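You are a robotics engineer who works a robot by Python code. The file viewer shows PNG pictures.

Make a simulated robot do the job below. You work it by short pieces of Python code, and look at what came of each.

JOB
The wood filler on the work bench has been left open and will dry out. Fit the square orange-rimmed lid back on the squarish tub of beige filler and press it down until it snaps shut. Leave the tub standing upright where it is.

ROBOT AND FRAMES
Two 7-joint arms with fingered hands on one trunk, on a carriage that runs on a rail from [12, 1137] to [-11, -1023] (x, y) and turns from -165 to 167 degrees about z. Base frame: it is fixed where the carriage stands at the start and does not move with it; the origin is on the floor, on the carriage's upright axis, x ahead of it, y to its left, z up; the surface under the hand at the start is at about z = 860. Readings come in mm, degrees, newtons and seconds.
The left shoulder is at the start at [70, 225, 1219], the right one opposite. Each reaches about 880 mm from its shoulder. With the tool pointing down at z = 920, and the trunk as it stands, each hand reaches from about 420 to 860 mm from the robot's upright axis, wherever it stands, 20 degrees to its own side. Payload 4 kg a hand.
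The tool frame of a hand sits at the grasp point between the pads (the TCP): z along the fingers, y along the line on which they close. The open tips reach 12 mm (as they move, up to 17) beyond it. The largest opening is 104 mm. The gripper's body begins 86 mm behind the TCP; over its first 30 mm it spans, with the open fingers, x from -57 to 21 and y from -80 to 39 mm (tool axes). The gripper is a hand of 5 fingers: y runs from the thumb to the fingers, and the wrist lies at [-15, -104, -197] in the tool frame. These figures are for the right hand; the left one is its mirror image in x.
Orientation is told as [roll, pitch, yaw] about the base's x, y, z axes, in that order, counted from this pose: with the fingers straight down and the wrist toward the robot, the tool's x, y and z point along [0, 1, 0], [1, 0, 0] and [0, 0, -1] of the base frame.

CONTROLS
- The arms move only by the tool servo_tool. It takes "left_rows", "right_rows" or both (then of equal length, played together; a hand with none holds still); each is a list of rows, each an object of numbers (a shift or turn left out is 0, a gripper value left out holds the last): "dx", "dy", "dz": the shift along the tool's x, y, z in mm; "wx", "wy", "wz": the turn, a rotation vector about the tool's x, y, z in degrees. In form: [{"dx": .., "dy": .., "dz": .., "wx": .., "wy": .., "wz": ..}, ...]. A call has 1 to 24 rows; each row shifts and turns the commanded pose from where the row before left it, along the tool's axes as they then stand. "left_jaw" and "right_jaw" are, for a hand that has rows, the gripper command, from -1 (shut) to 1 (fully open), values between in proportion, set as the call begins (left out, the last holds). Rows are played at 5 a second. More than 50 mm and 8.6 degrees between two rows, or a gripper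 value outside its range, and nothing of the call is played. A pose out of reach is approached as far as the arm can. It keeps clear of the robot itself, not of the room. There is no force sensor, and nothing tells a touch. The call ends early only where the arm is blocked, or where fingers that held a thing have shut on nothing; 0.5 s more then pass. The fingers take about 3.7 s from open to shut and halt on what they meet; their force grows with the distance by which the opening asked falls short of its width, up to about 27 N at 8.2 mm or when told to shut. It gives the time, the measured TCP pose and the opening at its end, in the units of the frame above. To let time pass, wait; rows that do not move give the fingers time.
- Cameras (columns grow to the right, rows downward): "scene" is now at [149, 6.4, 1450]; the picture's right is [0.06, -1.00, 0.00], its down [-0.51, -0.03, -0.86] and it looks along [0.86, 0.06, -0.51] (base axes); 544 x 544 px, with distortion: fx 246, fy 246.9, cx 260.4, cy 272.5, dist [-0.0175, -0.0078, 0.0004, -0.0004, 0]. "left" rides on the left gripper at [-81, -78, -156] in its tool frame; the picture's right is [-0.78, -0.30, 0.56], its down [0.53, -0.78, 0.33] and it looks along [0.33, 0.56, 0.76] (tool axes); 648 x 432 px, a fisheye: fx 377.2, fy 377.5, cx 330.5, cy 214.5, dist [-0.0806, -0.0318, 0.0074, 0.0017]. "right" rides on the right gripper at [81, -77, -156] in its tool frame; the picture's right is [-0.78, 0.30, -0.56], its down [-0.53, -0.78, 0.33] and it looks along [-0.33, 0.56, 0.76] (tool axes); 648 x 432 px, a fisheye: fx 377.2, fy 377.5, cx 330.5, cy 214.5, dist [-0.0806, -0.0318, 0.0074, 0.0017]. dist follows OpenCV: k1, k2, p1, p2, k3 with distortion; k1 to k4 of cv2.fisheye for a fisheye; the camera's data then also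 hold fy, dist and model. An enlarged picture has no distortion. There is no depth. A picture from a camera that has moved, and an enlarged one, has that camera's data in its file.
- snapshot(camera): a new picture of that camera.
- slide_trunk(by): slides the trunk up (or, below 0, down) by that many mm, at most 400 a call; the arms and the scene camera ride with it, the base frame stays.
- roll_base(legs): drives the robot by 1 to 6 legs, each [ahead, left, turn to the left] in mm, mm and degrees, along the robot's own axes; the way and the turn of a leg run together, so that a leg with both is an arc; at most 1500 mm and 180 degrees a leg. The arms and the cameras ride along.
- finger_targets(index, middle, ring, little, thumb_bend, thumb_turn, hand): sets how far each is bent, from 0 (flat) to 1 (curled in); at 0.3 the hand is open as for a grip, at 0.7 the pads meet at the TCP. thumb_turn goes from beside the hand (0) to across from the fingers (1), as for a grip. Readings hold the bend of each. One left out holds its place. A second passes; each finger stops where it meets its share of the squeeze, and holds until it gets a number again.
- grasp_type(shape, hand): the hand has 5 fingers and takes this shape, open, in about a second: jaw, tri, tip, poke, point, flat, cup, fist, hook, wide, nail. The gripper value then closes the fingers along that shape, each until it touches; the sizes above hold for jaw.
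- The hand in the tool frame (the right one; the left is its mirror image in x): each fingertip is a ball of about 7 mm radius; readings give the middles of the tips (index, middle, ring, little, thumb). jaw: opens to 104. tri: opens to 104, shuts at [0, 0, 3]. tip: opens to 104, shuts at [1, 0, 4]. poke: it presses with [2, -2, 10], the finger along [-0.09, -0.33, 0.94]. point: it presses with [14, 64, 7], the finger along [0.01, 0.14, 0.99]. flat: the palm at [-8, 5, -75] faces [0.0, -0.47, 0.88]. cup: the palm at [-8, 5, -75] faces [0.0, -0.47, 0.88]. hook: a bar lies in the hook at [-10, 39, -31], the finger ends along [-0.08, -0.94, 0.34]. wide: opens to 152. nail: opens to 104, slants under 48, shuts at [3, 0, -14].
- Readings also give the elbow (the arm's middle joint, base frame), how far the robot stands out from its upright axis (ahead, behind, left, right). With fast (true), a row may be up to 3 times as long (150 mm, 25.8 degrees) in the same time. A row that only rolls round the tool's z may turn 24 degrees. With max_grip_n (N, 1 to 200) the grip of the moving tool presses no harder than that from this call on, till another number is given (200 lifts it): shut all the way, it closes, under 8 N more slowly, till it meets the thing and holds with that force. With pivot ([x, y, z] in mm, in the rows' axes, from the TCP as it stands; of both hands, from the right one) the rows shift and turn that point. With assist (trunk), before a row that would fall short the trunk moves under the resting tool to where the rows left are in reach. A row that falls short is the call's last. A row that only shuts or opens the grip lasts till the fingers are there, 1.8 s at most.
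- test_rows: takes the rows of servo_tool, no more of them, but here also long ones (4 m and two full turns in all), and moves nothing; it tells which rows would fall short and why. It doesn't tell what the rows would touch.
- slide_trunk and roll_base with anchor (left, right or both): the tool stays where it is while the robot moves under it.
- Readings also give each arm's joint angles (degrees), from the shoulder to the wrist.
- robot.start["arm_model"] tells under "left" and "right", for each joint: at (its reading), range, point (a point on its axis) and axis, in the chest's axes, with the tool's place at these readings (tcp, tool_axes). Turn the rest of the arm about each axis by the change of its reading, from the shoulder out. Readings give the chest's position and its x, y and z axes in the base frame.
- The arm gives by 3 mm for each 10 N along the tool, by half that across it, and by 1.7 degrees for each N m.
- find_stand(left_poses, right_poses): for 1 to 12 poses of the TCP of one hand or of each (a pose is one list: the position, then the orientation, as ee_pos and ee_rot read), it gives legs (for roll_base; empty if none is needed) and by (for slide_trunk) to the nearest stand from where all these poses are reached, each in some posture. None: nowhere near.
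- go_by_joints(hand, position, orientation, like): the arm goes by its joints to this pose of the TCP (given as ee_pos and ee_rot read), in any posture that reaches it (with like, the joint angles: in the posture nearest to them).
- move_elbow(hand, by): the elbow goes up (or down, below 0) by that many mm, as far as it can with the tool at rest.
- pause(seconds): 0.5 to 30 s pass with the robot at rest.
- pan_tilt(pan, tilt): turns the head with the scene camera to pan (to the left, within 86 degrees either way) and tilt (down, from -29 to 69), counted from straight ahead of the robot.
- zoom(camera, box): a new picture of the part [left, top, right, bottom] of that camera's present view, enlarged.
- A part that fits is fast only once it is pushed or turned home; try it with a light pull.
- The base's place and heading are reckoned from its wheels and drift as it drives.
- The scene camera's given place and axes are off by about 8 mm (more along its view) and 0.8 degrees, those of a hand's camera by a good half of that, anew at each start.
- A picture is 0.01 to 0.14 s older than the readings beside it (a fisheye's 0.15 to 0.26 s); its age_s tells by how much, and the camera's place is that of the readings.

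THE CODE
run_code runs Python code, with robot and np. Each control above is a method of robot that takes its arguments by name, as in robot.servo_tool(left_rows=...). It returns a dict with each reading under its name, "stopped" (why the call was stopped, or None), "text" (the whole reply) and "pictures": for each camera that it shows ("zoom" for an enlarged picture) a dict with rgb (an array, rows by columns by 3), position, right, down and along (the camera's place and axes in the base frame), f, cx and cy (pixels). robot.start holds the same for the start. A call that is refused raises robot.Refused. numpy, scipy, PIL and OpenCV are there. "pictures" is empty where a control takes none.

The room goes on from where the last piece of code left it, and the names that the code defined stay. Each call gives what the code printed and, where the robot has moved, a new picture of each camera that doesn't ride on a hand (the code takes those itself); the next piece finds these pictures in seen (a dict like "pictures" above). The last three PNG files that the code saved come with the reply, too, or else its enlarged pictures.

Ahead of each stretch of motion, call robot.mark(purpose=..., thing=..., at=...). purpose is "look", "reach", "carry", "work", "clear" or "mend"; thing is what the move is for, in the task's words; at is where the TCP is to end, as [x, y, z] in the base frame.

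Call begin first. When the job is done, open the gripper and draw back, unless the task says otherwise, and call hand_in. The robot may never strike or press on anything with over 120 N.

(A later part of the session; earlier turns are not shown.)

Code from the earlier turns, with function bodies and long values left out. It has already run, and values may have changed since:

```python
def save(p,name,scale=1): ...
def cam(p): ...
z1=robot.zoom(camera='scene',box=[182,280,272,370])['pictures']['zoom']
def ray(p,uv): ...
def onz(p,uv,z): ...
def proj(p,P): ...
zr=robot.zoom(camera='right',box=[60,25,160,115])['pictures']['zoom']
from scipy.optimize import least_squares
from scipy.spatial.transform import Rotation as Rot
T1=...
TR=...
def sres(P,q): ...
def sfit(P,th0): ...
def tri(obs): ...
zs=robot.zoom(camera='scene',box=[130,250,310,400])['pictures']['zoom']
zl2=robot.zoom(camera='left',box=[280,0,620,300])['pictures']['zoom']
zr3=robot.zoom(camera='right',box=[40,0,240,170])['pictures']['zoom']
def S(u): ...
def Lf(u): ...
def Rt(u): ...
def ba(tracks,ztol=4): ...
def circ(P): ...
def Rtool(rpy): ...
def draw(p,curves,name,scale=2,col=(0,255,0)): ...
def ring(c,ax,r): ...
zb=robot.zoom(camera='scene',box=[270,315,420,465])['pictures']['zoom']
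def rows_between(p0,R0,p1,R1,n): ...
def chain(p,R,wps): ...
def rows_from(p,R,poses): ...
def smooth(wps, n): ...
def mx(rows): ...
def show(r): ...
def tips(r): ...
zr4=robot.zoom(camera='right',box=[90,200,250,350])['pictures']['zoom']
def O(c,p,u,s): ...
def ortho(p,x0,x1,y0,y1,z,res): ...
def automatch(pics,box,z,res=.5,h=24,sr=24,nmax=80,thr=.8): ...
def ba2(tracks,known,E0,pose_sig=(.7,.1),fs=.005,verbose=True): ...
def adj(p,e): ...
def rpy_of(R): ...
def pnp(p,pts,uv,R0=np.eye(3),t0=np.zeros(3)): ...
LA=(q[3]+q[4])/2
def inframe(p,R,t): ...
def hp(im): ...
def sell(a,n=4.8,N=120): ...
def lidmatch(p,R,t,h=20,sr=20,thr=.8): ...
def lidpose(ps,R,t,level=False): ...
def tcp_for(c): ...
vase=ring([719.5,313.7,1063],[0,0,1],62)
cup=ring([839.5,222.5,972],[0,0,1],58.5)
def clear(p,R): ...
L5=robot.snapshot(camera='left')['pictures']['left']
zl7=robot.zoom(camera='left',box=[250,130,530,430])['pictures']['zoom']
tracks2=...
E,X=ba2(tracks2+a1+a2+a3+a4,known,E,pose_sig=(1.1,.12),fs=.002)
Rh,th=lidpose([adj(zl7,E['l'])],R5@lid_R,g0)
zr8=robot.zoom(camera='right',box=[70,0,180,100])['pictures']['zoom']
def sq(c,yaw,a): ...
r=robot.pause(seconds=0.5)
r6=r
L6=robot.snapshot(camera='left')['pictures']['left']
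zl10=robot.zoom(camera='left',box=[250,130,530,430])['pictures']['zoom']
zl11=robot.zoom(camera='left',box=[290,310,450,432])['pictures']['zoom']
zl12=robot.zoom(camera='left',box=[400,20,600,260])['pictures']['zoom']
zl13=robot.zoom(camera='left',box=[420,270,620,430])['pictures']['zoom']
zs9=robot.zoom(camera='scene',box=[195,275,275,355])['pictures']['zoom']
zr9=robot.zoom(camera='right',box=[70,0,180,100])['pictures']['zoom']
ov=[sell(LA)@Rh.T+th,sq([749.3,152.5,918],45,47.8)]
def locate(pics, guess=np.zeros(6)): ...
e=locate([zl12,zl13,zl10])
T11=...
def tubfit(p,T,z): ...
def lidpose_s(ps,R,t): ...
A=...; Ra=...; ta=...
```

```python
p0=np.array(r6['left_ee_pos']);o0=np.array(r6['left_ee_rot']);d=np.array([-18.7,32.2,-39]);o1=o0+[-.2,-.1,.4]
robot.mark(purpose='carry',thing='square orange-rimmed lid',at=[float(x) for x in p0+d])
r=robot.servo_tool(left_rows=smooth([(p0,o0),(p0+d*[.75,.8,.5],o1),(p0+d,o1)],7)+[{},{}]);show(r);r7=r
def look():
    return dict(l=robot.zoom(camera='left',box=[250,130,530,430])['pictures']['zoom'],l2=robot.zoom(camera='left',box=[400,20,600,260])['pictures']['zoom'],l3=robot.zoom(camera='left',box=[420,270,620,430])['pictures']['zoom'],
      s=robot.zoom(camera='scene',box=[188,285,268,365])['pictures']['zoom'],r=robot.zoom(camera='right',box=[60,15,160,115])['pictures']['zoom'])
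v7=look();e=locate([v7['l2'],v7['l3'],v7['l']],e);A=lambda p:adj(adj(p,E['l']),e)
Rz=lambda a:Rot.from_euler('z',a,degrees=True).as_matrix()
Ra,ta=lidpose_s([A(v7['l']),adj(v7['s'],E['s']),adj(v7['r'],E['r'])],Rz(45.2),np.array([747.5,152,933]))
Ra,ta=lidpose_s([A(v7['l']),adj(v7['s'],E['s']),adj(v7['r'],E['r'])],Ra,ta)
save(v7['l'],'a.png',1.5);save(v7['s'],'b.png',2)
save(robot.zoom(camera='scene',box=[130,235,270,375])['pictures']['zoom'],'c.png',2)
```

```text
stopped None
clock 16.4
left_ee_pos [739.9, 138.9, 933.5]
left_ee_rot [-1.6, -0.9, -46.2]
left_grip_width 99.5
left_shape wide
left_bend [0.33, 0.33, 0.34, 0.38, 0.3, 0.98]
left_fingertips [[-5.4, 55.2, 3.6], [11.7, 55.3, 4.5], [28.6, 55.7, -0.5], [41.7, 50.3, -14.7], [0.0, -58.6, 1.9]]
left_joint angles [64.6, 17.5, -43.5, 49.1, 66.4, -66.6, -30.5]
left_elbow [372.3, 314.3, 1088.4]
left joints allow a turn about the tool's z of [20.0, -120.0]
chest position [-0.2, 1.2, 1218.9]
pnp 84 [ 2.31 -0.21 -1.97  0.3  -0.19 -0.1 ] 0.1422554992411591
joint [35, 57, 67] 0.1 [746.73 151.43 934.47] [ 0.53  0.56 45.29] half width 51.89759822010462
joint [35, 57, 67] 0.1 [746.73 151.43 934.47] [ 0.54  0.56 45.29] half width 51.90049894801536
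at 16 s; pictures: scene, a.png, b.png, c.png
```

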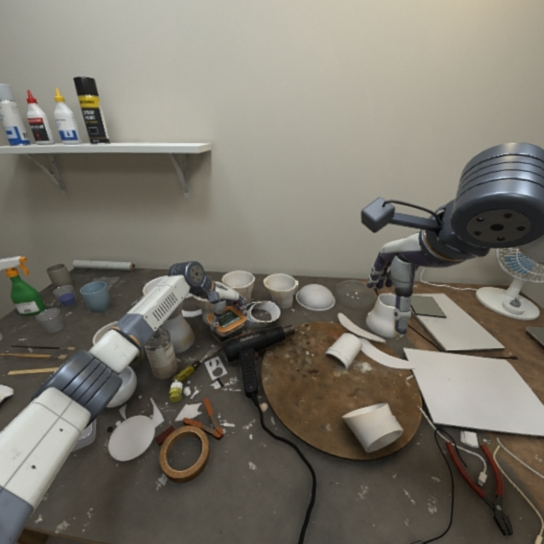

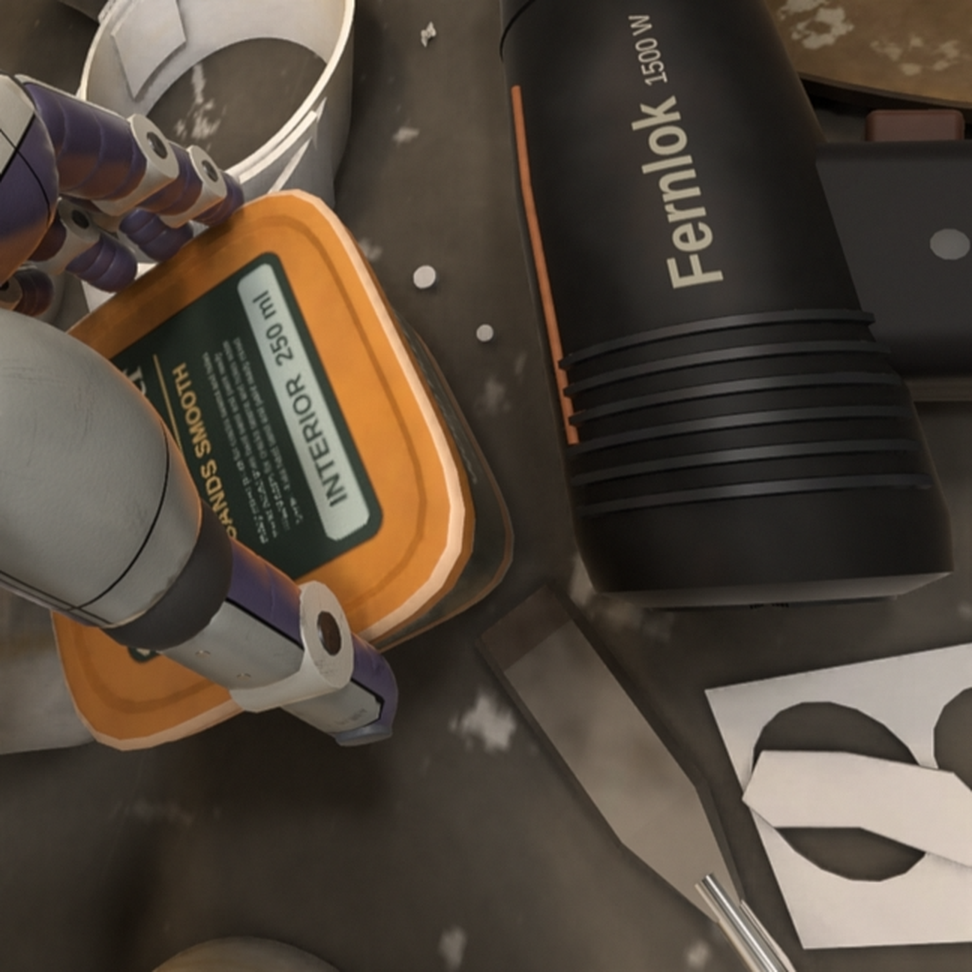

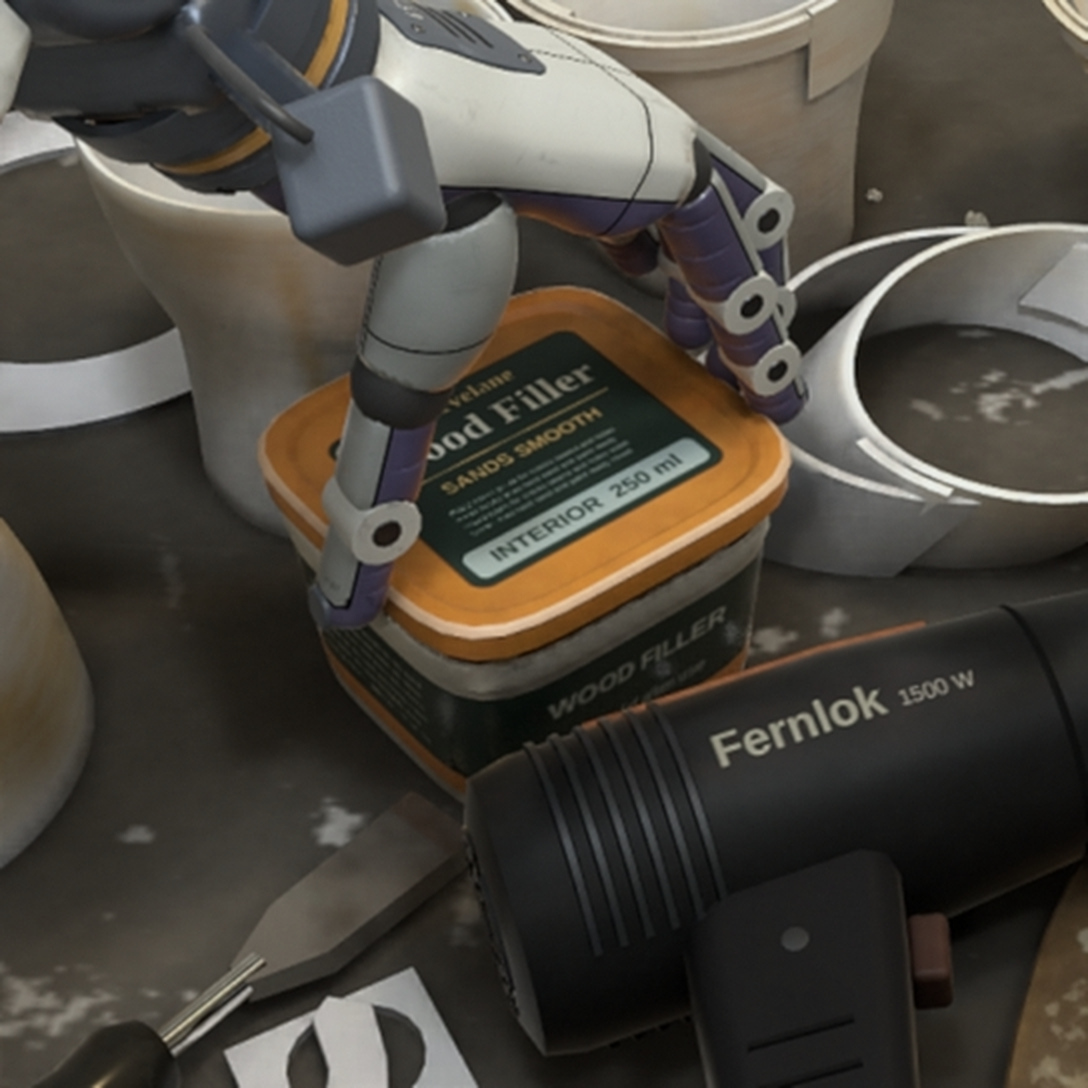

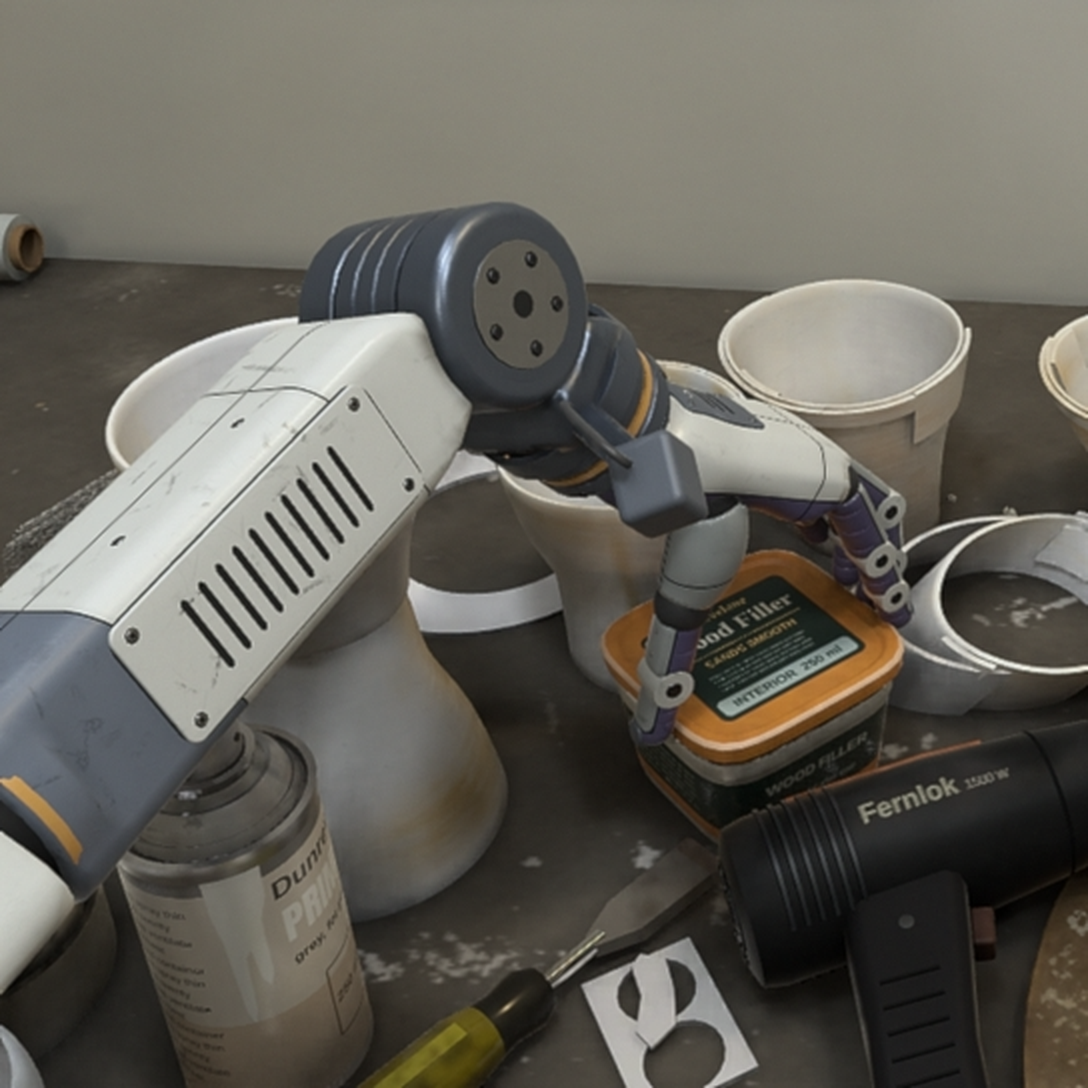

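```python
for k in 'sr': lidpose([adj(v7[k],E[k])],Ra,ta)
lidpose([A(v7['l'])],Ra,ta)
def world_rows(r,ds):
    R=Rtool(r['left_ee_rot']);return [dict(zip(('dx','dy','dz'),map(float,R.T@np.array(d,float)))) for d in ds]
robot.mark(purpose='carry',thing='square orange-rimmed lid',at=[740.8,139.6,920.5])
r=robot.servo_tool(left_rows=world_rows(r7,[(.9,.7,-3),(0,0,-3.5),(0,0,-3.5),(0,0,-3),(0,0,0),(0,0,0)]));show(r);r8=r
def measure(tguess):
    global e
    v=look();e=locate([v['l2'],v['l3'],v['l']],e)
    ps=[A(v['l']),adj(v['s'],E['s']),adj(v['r'],E['r'])]
    R,t=lidpose_s(ps,Rz(45.2),np.array(tguess,float))
    for p in ps: lidpose([p],R,t)
    save(v['l'],'a.png',1.5);save(v['s'],'b.png',2);save(v['r'],'c.png',1.5);return v,R,t
v8,Ra,ta=measure([747.5,152,923])
```

```text
n [56] res 0.018 t [752.08 152.88 929.65] rpy [ 0.43  0.65 45.36]
n [67] res 0.009 t [750.12 153.83 930.3 ] rpy [ 0.72  0.7  45.45]
n [35] res 0.011 t [746.78 151.3  934.02] rpy [ 0.23  0.94 45.07]
stopped None
clock 17.6
left_ee_pos [740.8, 139.0, 922.3]
left_ee_rot [-1.5, -0.9, -46.2]
left_grip_width 99.4
left_shape wide
left_bend [0.33, 0.33, 0.34, 0.38, 0.3, 0.98]
left_fingertips [[-5.4, 55.2, 3.6], [11.7, 55.3, 4.5], [28.6, 55.7, -0.5], [41.7, 50.3, -14.7], [0.9, -58.9, 2.5]]
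left_joint angles [63.9, 17.1, -43.5, 48.1, 66.3, -65.5, -31.6]
left_elbow [372.7, 313.0, 1087.6]
left joints allow a turn about the tool's z of [20.0, -120.0]
chest position [-0.6, 1.2, 1219.0]
pnp 77 [ 2.75 -1.41 -2.2   0.38 -0.19 -0.09] 0.13986541963133448
joint [35, 56, 67] 0.17 [747.57 152.07 922.67] [-0.16 -0.31 45.21] half width 51.97162602256862
n [35] res 0.015 t [747.65 151.54 922.25] rpy [-0.57 -0.05 44.88]
n [55] res 0.015 t [752.16 153.87 918.54] rpy [-0.25 -0.29 45.21]
n [67] res 0.008 t [750.7  154.16 918.61] rpy [ 0.03 -0.31 45.28]
at 18 s; pictures: scene, a.png, b.png, c.png
```

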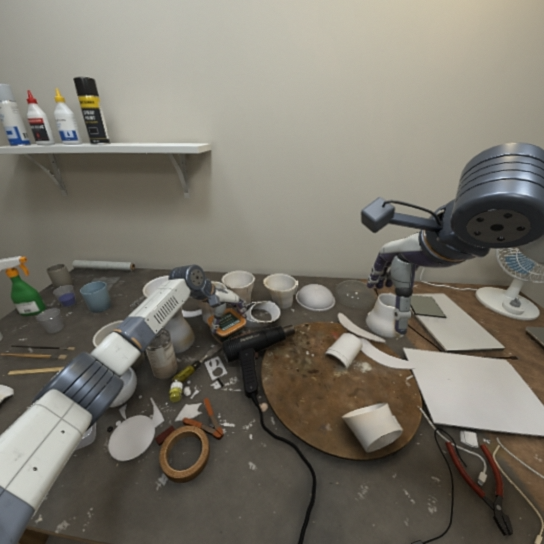

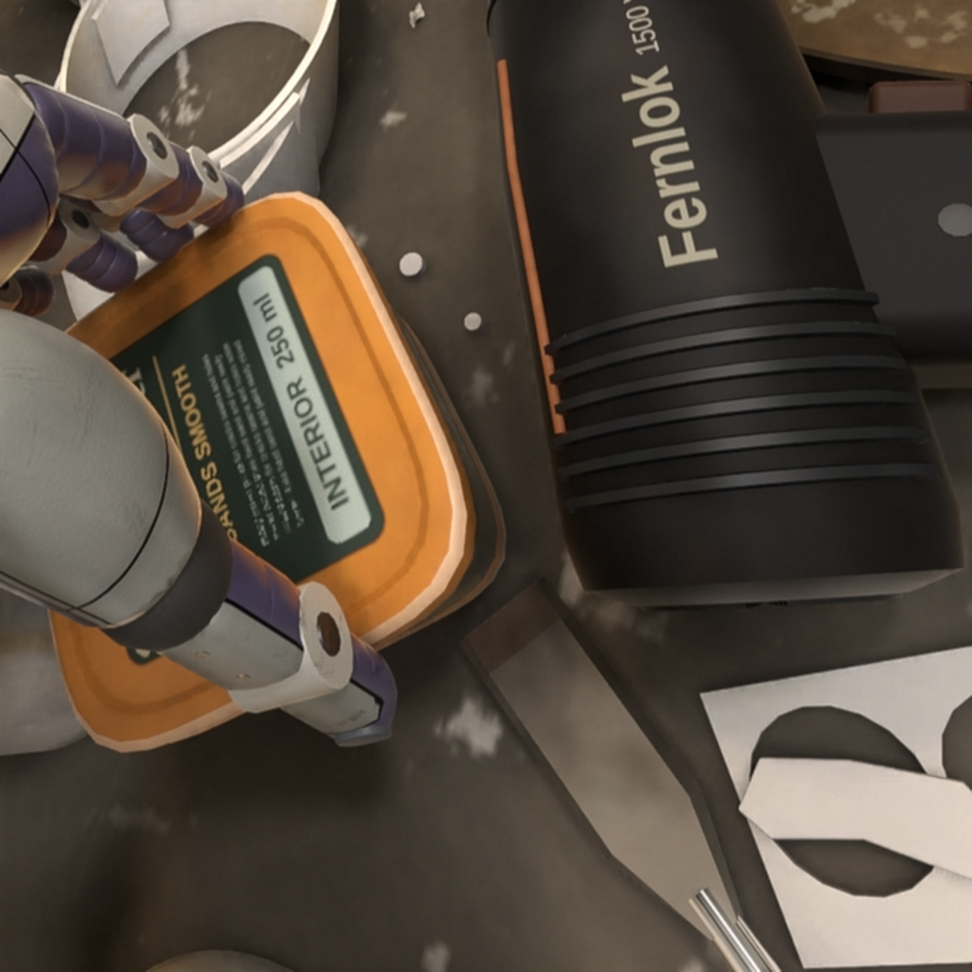

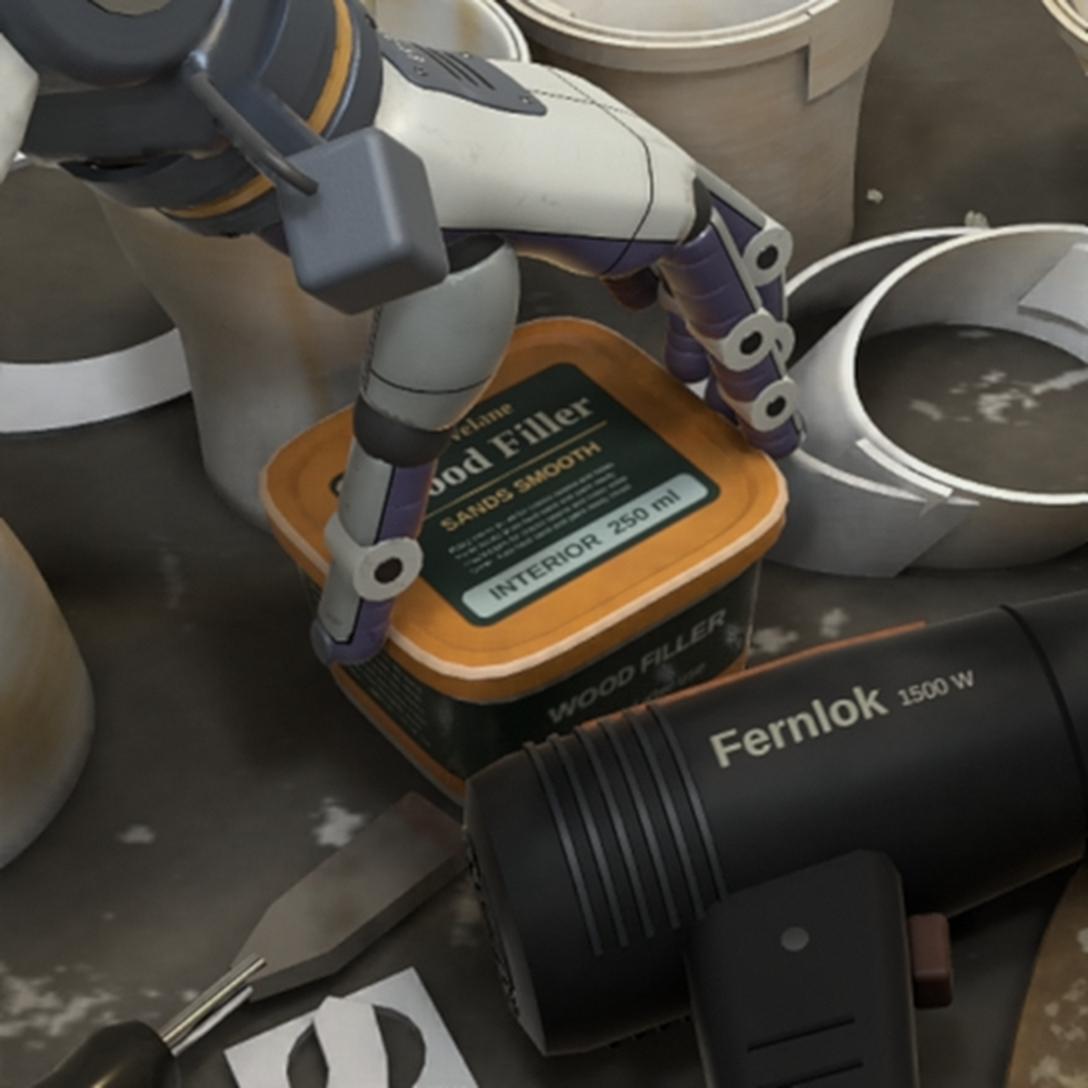

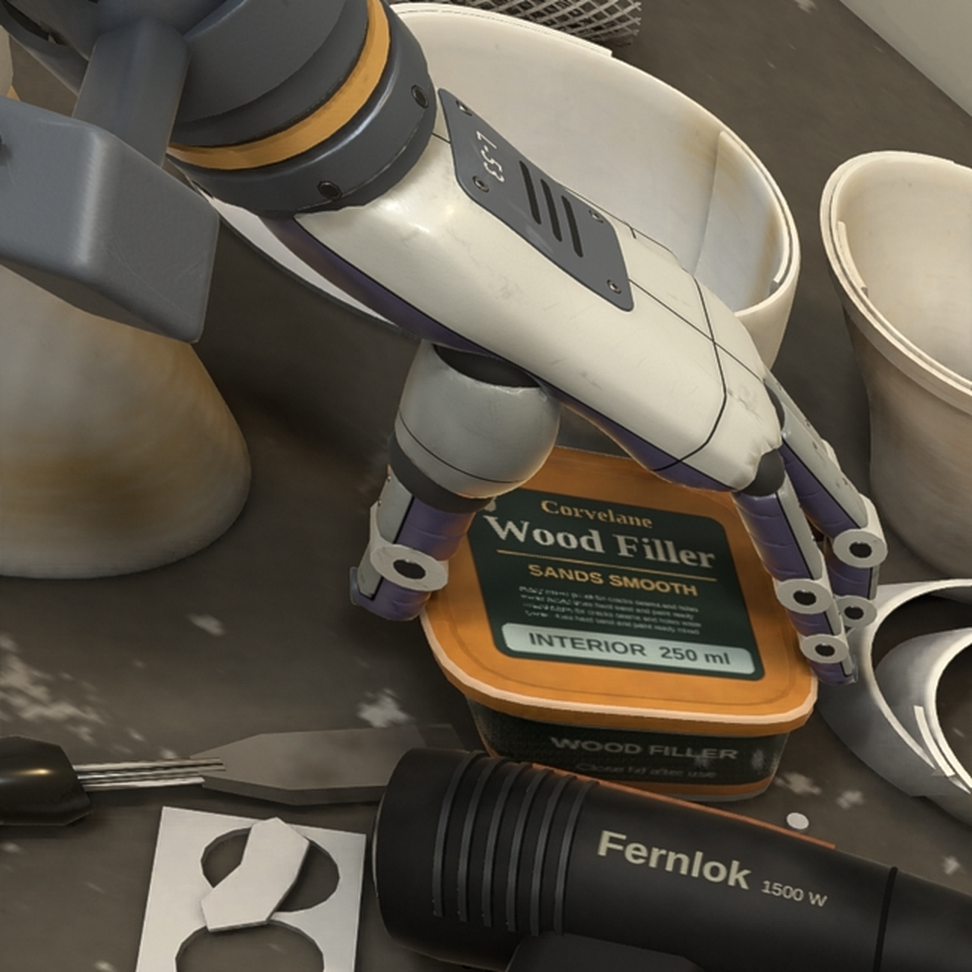

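```python
robot.mark(purpose='work',thing='square orange-rimmed lid',at=[740.8,139,910])
r=robot.servo_tool(left_rows=world_rows(r8,[(0,0,-1.5),(0,0,-2.5),(0,0,-2.5),(0,0,-2),(0,0,-1.5),(0,0,0),(0,0,0)]),left_jaw=-1,max_grip_n=25);show(r);r9=r
v9,Ra,ta=measure([747.5,152,921.5])
```

```text
stopped None
clock 19.1
left_ee_pos [740.6, 139.2, 919.4]
left_ee_rot [-1.2, -1.3, -46.2]
left_grip_width 94.4
left_shape wide
left_bend [0.33, 0.34, 0.34, 0.38, 0.3, 0.98]
left_fingertips [[-5.7, 53.4, 3.7], [11.2, 54.5, 4.1], [28.1, 53.8, 0.8], [41.7, 50.3, -14.7], [0.9, -58.9, 2.5]]
left_joint angles [63.7, 16.9, -43.3, 47.6, 66.2, -64.9, -32.0]
left_elbow [370.7, 309.4, 1082.4]
left joints allow a turn about the tool's z of [20.0, -120.0]
chest position [-1.9, 0.2, 1218.3]
pnp 73 [ 2.92 -0.83 -0.97  0.39 -0.06 -0.14] 0.13719965266466594
joint [36, 54, 67] 0.38 [747.91 152.11 922.09] [ 0.09 -1.71 45.23] half width 52.01828755459493
n [36] res 0.012 t [747.38 151.29 921.27] rpy [-0.59 -0.45 44.98]
n [54] res 0.015 t [751.96 153.61 917.86] rpy [-0.33 -0.82 45.27]
n [67] res 0.008 t [751.73 154.5  918.19] rpy [-0.06 -0.86 45.42]
at 19 s; pictures: scene, a.png, b.png, c.png
```

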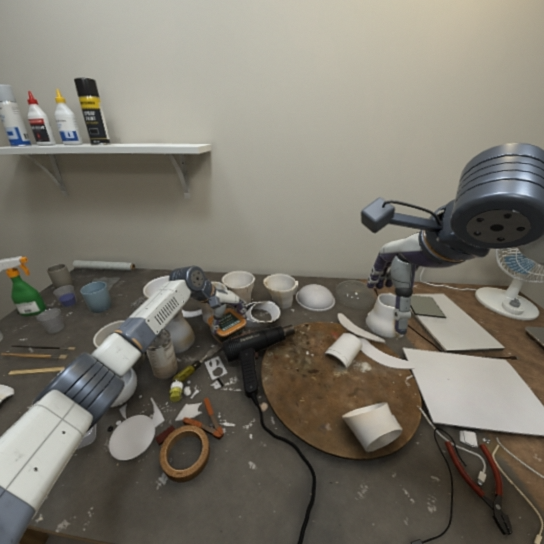

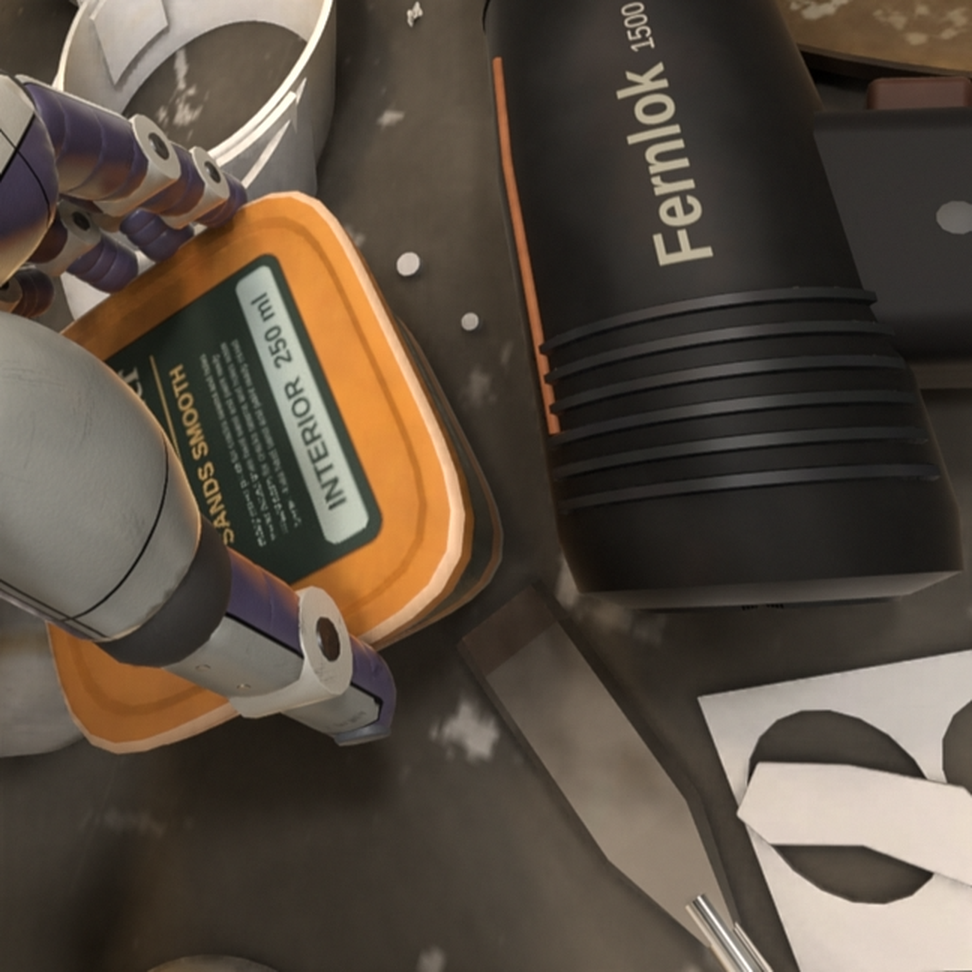

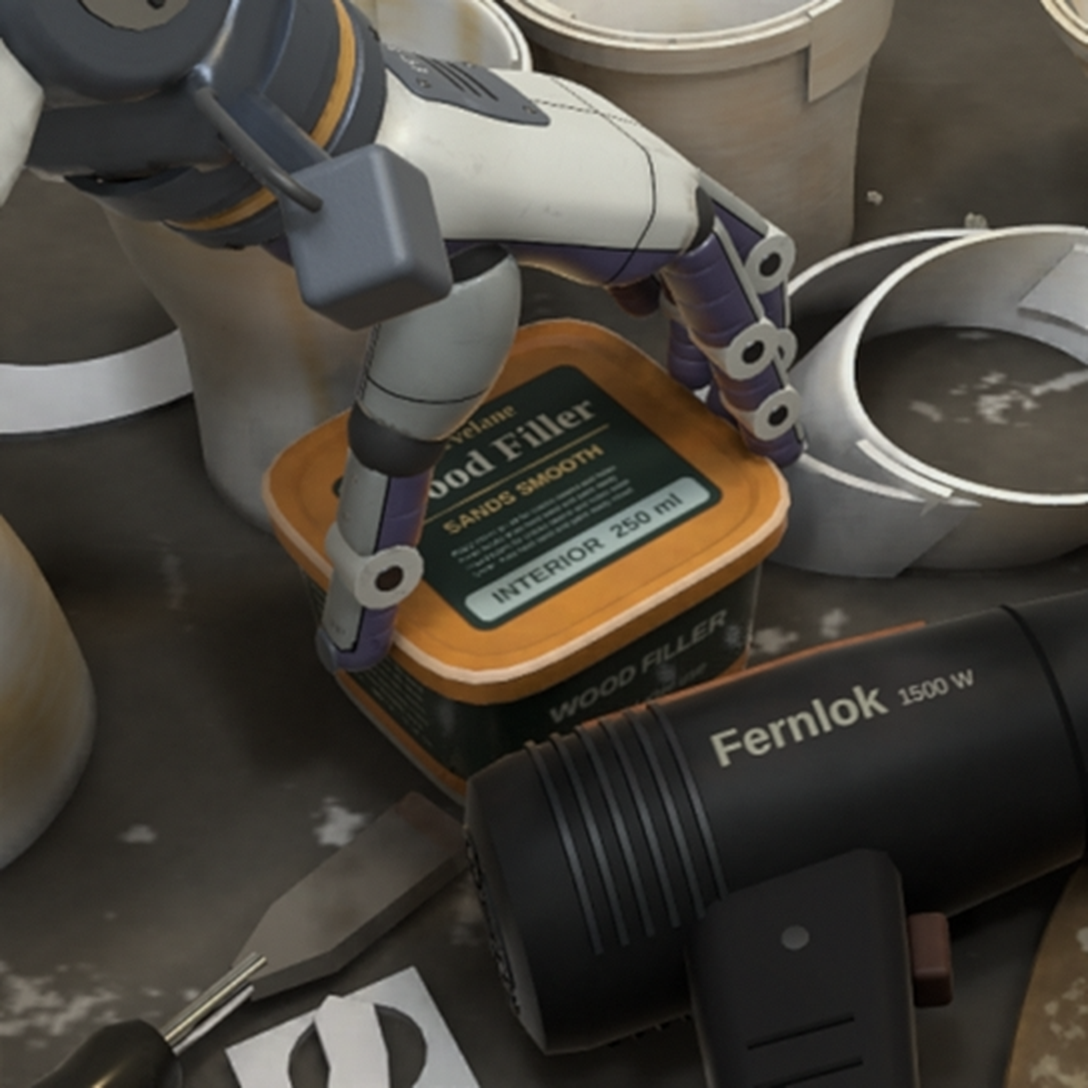

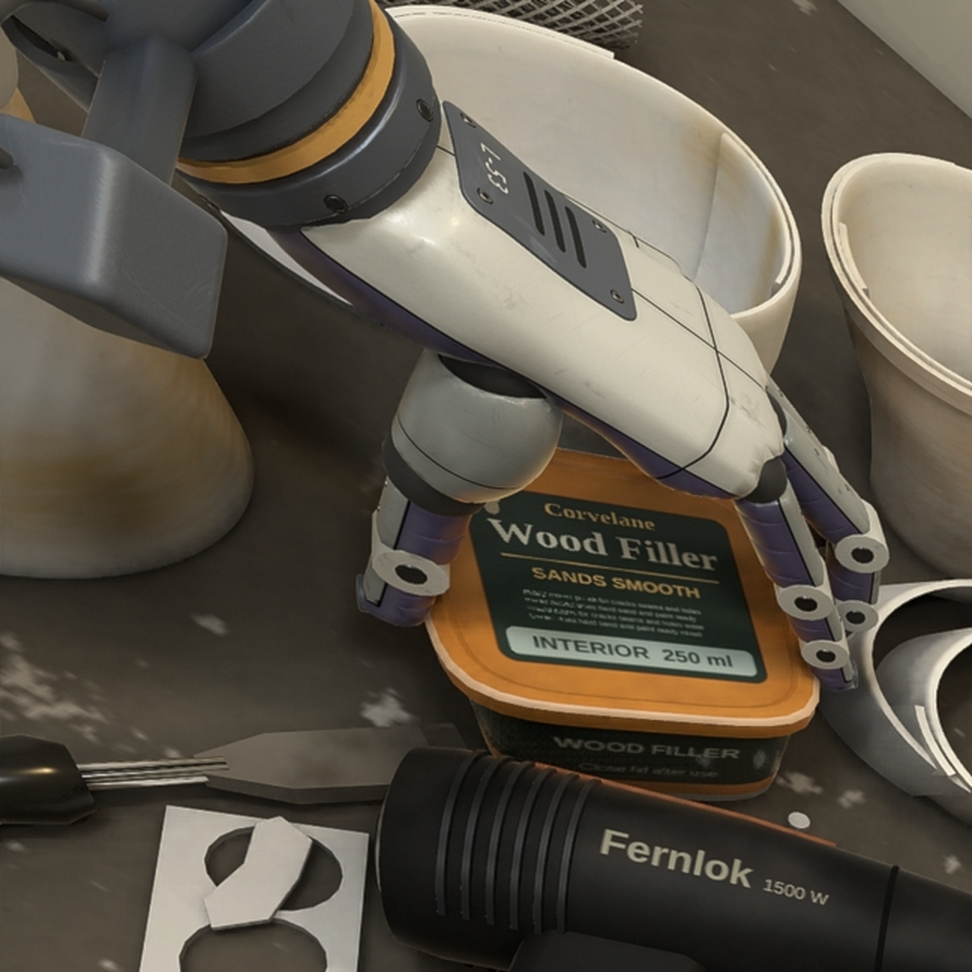

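```python
robot.mark(purpose='work',thing='square orange-rimmed lid',at=[740.8,139,904])
r=robot.servo_tool(left_rows=world_rows(r9,[(0,0,-2),(0,0,-2),(0,0,-2),(0,0,0),(0,0,0)]));show(r);r10=r
v10,Ra,ta=measure([747.5,152,921])
```

```text
stopped None
clock 20.5
left_ee_pos [740.5, 138.2, 920.0]
left_ee_rot [-1.2, -1.2, -46.1]
left_grip_width 99.3
left_shape wide
left_bend [0.33, 0.34, 0.34, 0.38, 0.3, 0.98]
left_fingertips [[-5.7, 53.4, 3.7], [10.2, 54.7, 4.0], [28.2, 55.2, 0.2], [41.7, 50.3, -14.7], [0.9, -58.9, 2.5]]
left_joint angles [63.7, 16.6, -43.3, 47.0, 66.1, -64.8, -32.3]
left_elbow [372.9, 305.5, 1087.1]
left joints allow a turn about the tool's z of [20.0, -110.0]
chest position [-3.3, -0.6, 1219.8]
pnp 73 [ 3.01 -0.08 -2.04  0.41 -0.09 -0.03] 0.12976317812863414
joint [33, 55, 66] 0.17 [746.02 151.92 923.19] [ 0.25 -0.3  45.28] half width 51.65850447352355
n [33] res 0.011 t [747.76 151.51 920.7 ] rpy [-0.24  0.14 44.95]
n [54] res 0.016 t [752.3 153.8 917.4] rpy [ 0.04 -0.17 45.29]
n [66] res 0.008 t [751.18 155.61 916.54] rpy [ 0.39 -0.18 45.34]
at 20 s; pictures: scene, a.png, b.png, c.png
```

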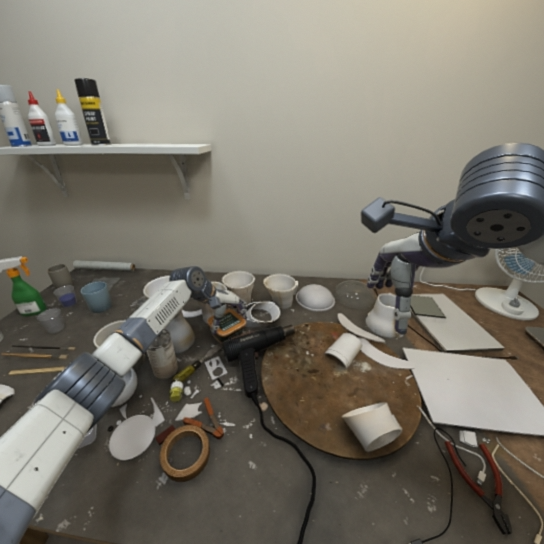

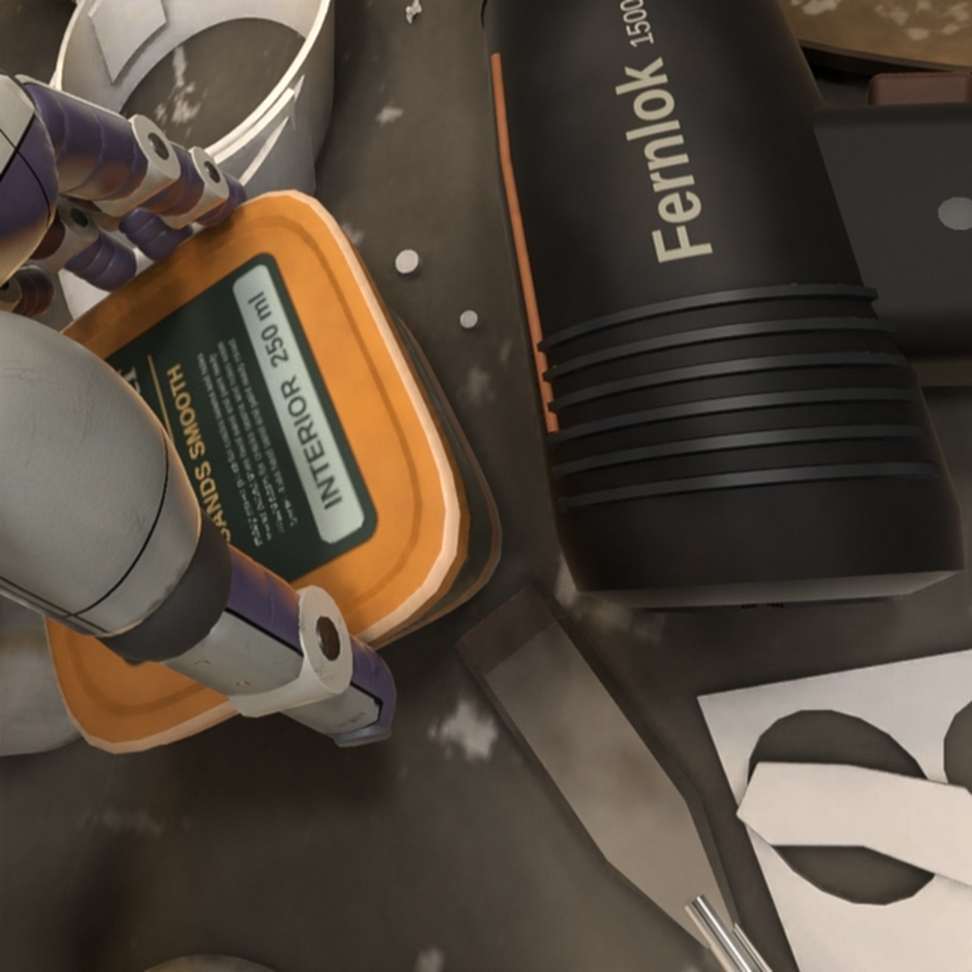

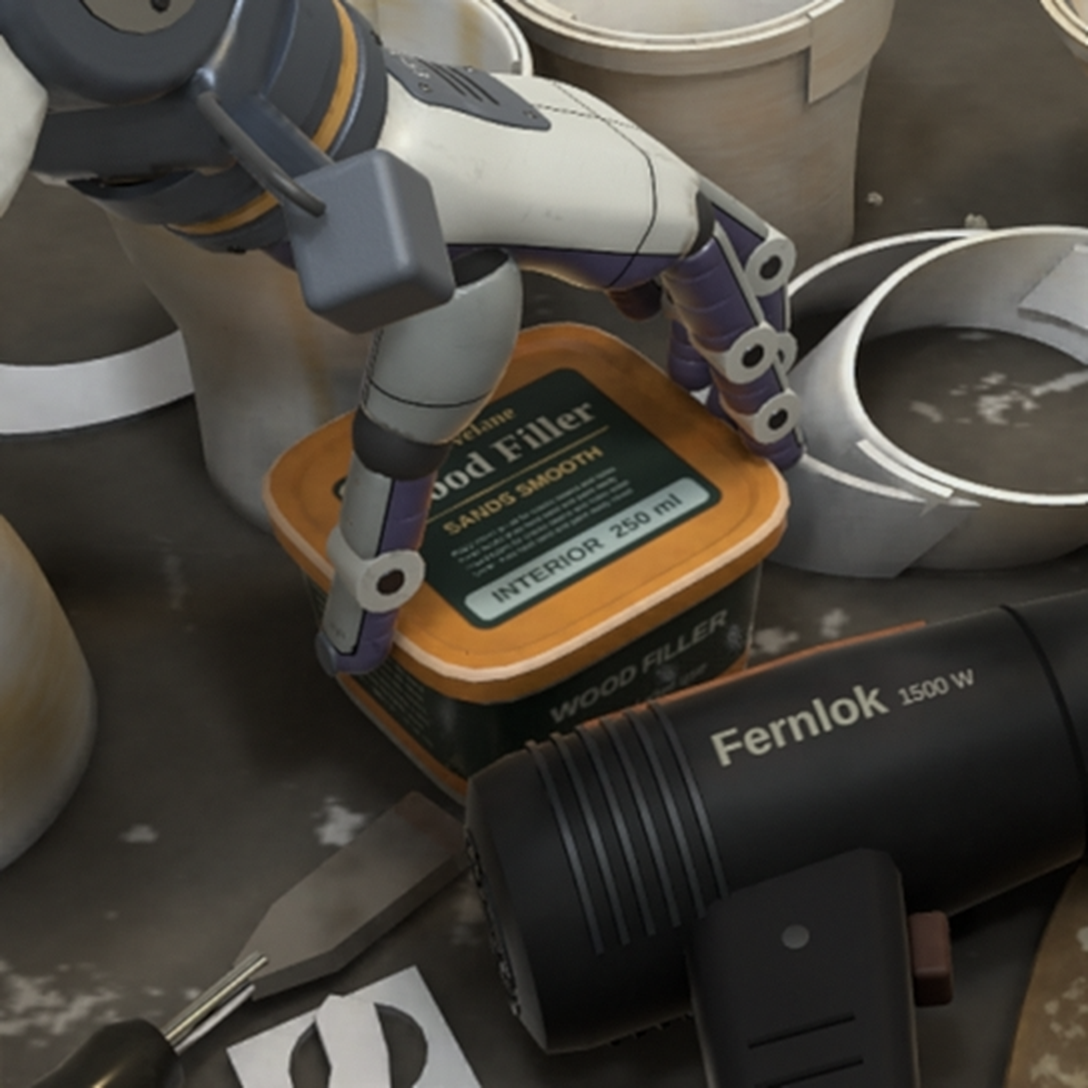

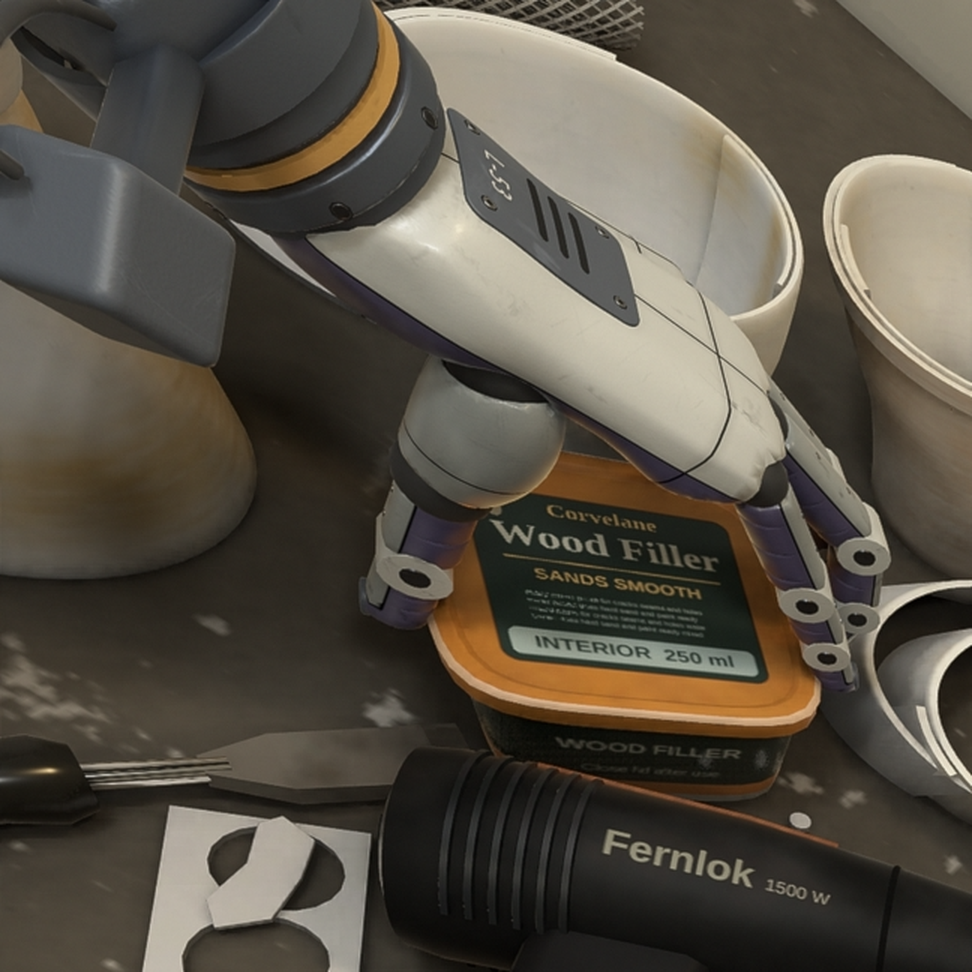

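```python
robot.mark(purpose='work',thing='square orange-rimmed lid',at=[740.8,139,928])
r=robot.servo_tool(left_rows=world_rows(r10,[(0,0,5),(0,0,7),(0,0,5),(0,0,3.5),(0,0,3),(0,0,0),(0,0,0)]));show(r);r11=r
v11,Ra,ta=measure([747.5,152,926])
```

```text
stopped stopped in row 7 (left hand): the held thing left the tool; the commanded pose is now the measured one
clock 22.5
left_ee_pos [740.9, 138.5, 928.4]
left_ee_rot [-1.7, -1.3, -46.1]
left_grip_width 18.5
left_shape wide
left_bend [0.67, 0.69, 0.44, 0.63, 0.82, 1.0]
left_fingertips [[-6.0, 13.5, 1.4], [10.5, 12.2, 1.4], [26.6, 40.6, 0.7], [43.1, 19.6, -11.8], [-2.2, 2.7, -4.1]]
left_joint angles [63.9, 17.3, -42.9, 48.8, 66.2, -66.1, -31.2]
left_elbow [372.0, 313.6, 1087.1]
left joints allow a turn about the tool's z of [20.0, -120.0]
chest position [0.2, -0.7, 1219.4]
pnp 75 [ 4.19  0.56  0.5   0.36 -0.03 -0.18] 0.11519587515289231
joint [0, 0, 1] 0.0 [750.65 157.81 924.91] [-0.94 -0.02 43.42] half width 63.10487512362284
n [6] res 0.081 t [743.91 162.24 916.3 ] rpy [17.65 -5.49 44.59]
Traceback (most recent call last):
  File "code29", line 3, in <module>
    v11,Ra,ta=measure([747.5,152,926])
              ~~~~~~~^^^^^^^^^^^^^^^^^
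  File "code26", line 12, in measure
    for p in ps: lidpose([p],R,t)
                 ~~~~~~~^^^^^^^^^
  File "code17", line 33, in lidpose
    r=least_squares(f,np.zeros(6),loss='soft_l1',f_scale=.1);R=Rot.from_rotvec(np.radians(r.x[3:])).as_matrix()@R;t=t+r.x[:3]
  File "code17", line 32, in f
    return np.concatenate(out)
           ~~~~~~~~~~~~~~^^^^^
ValueError: need at least one array to concatenate
at 23 s; pictures: scene, 096_zoom.png, 097_zoom.png, 098_zoom.png
```

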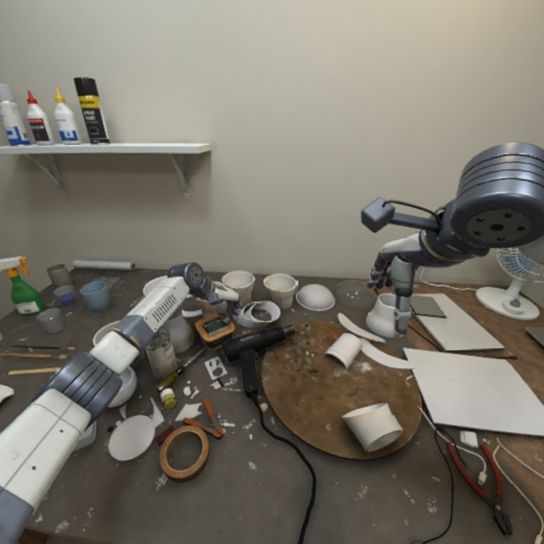

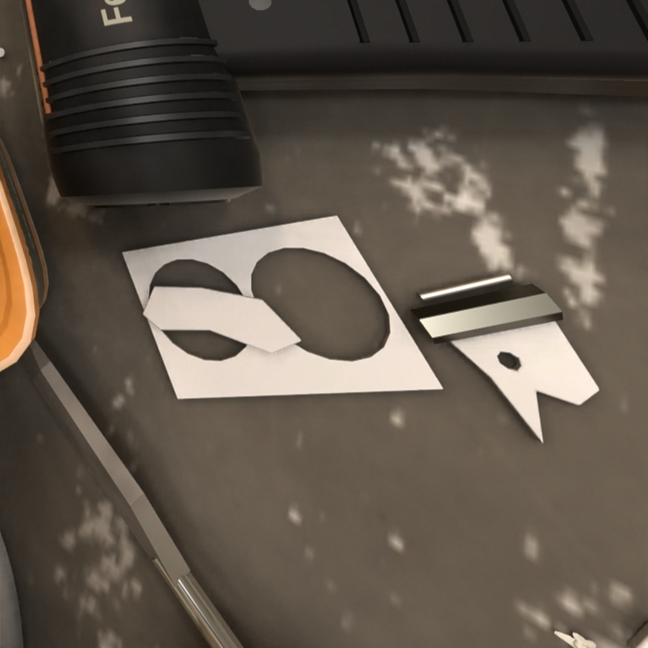

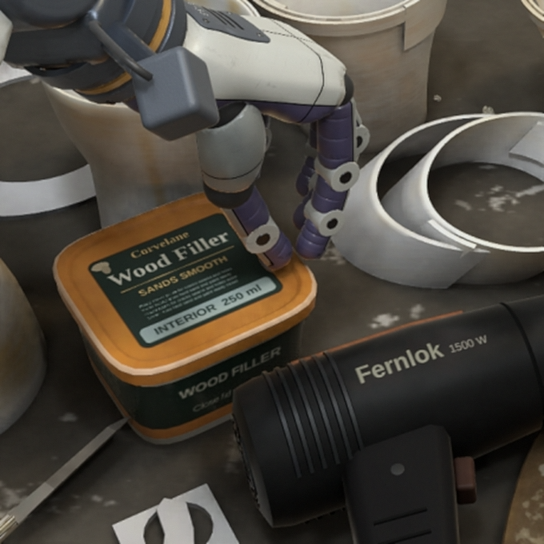

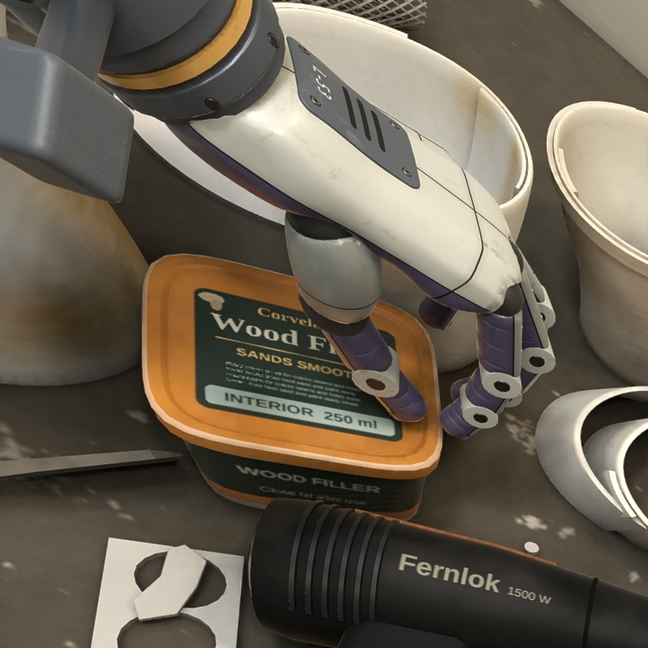

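```python
w_s=robot.zoom(camera='scene',box=[130,250,310,400])['pictures']['zoom'];save(w_s,'a.png',2)
w_l=robot.snapshot(camera='left')['pictures']['left'];save(w_l,'b.png',2)
w_r=robot.zoom(camera='right',box=[40,0,240,170])['pictures']['zoom'];save(w_r,'c.png',1.5)
```

```text
at 23 s; pictures: a.png, b.png, c.png
```

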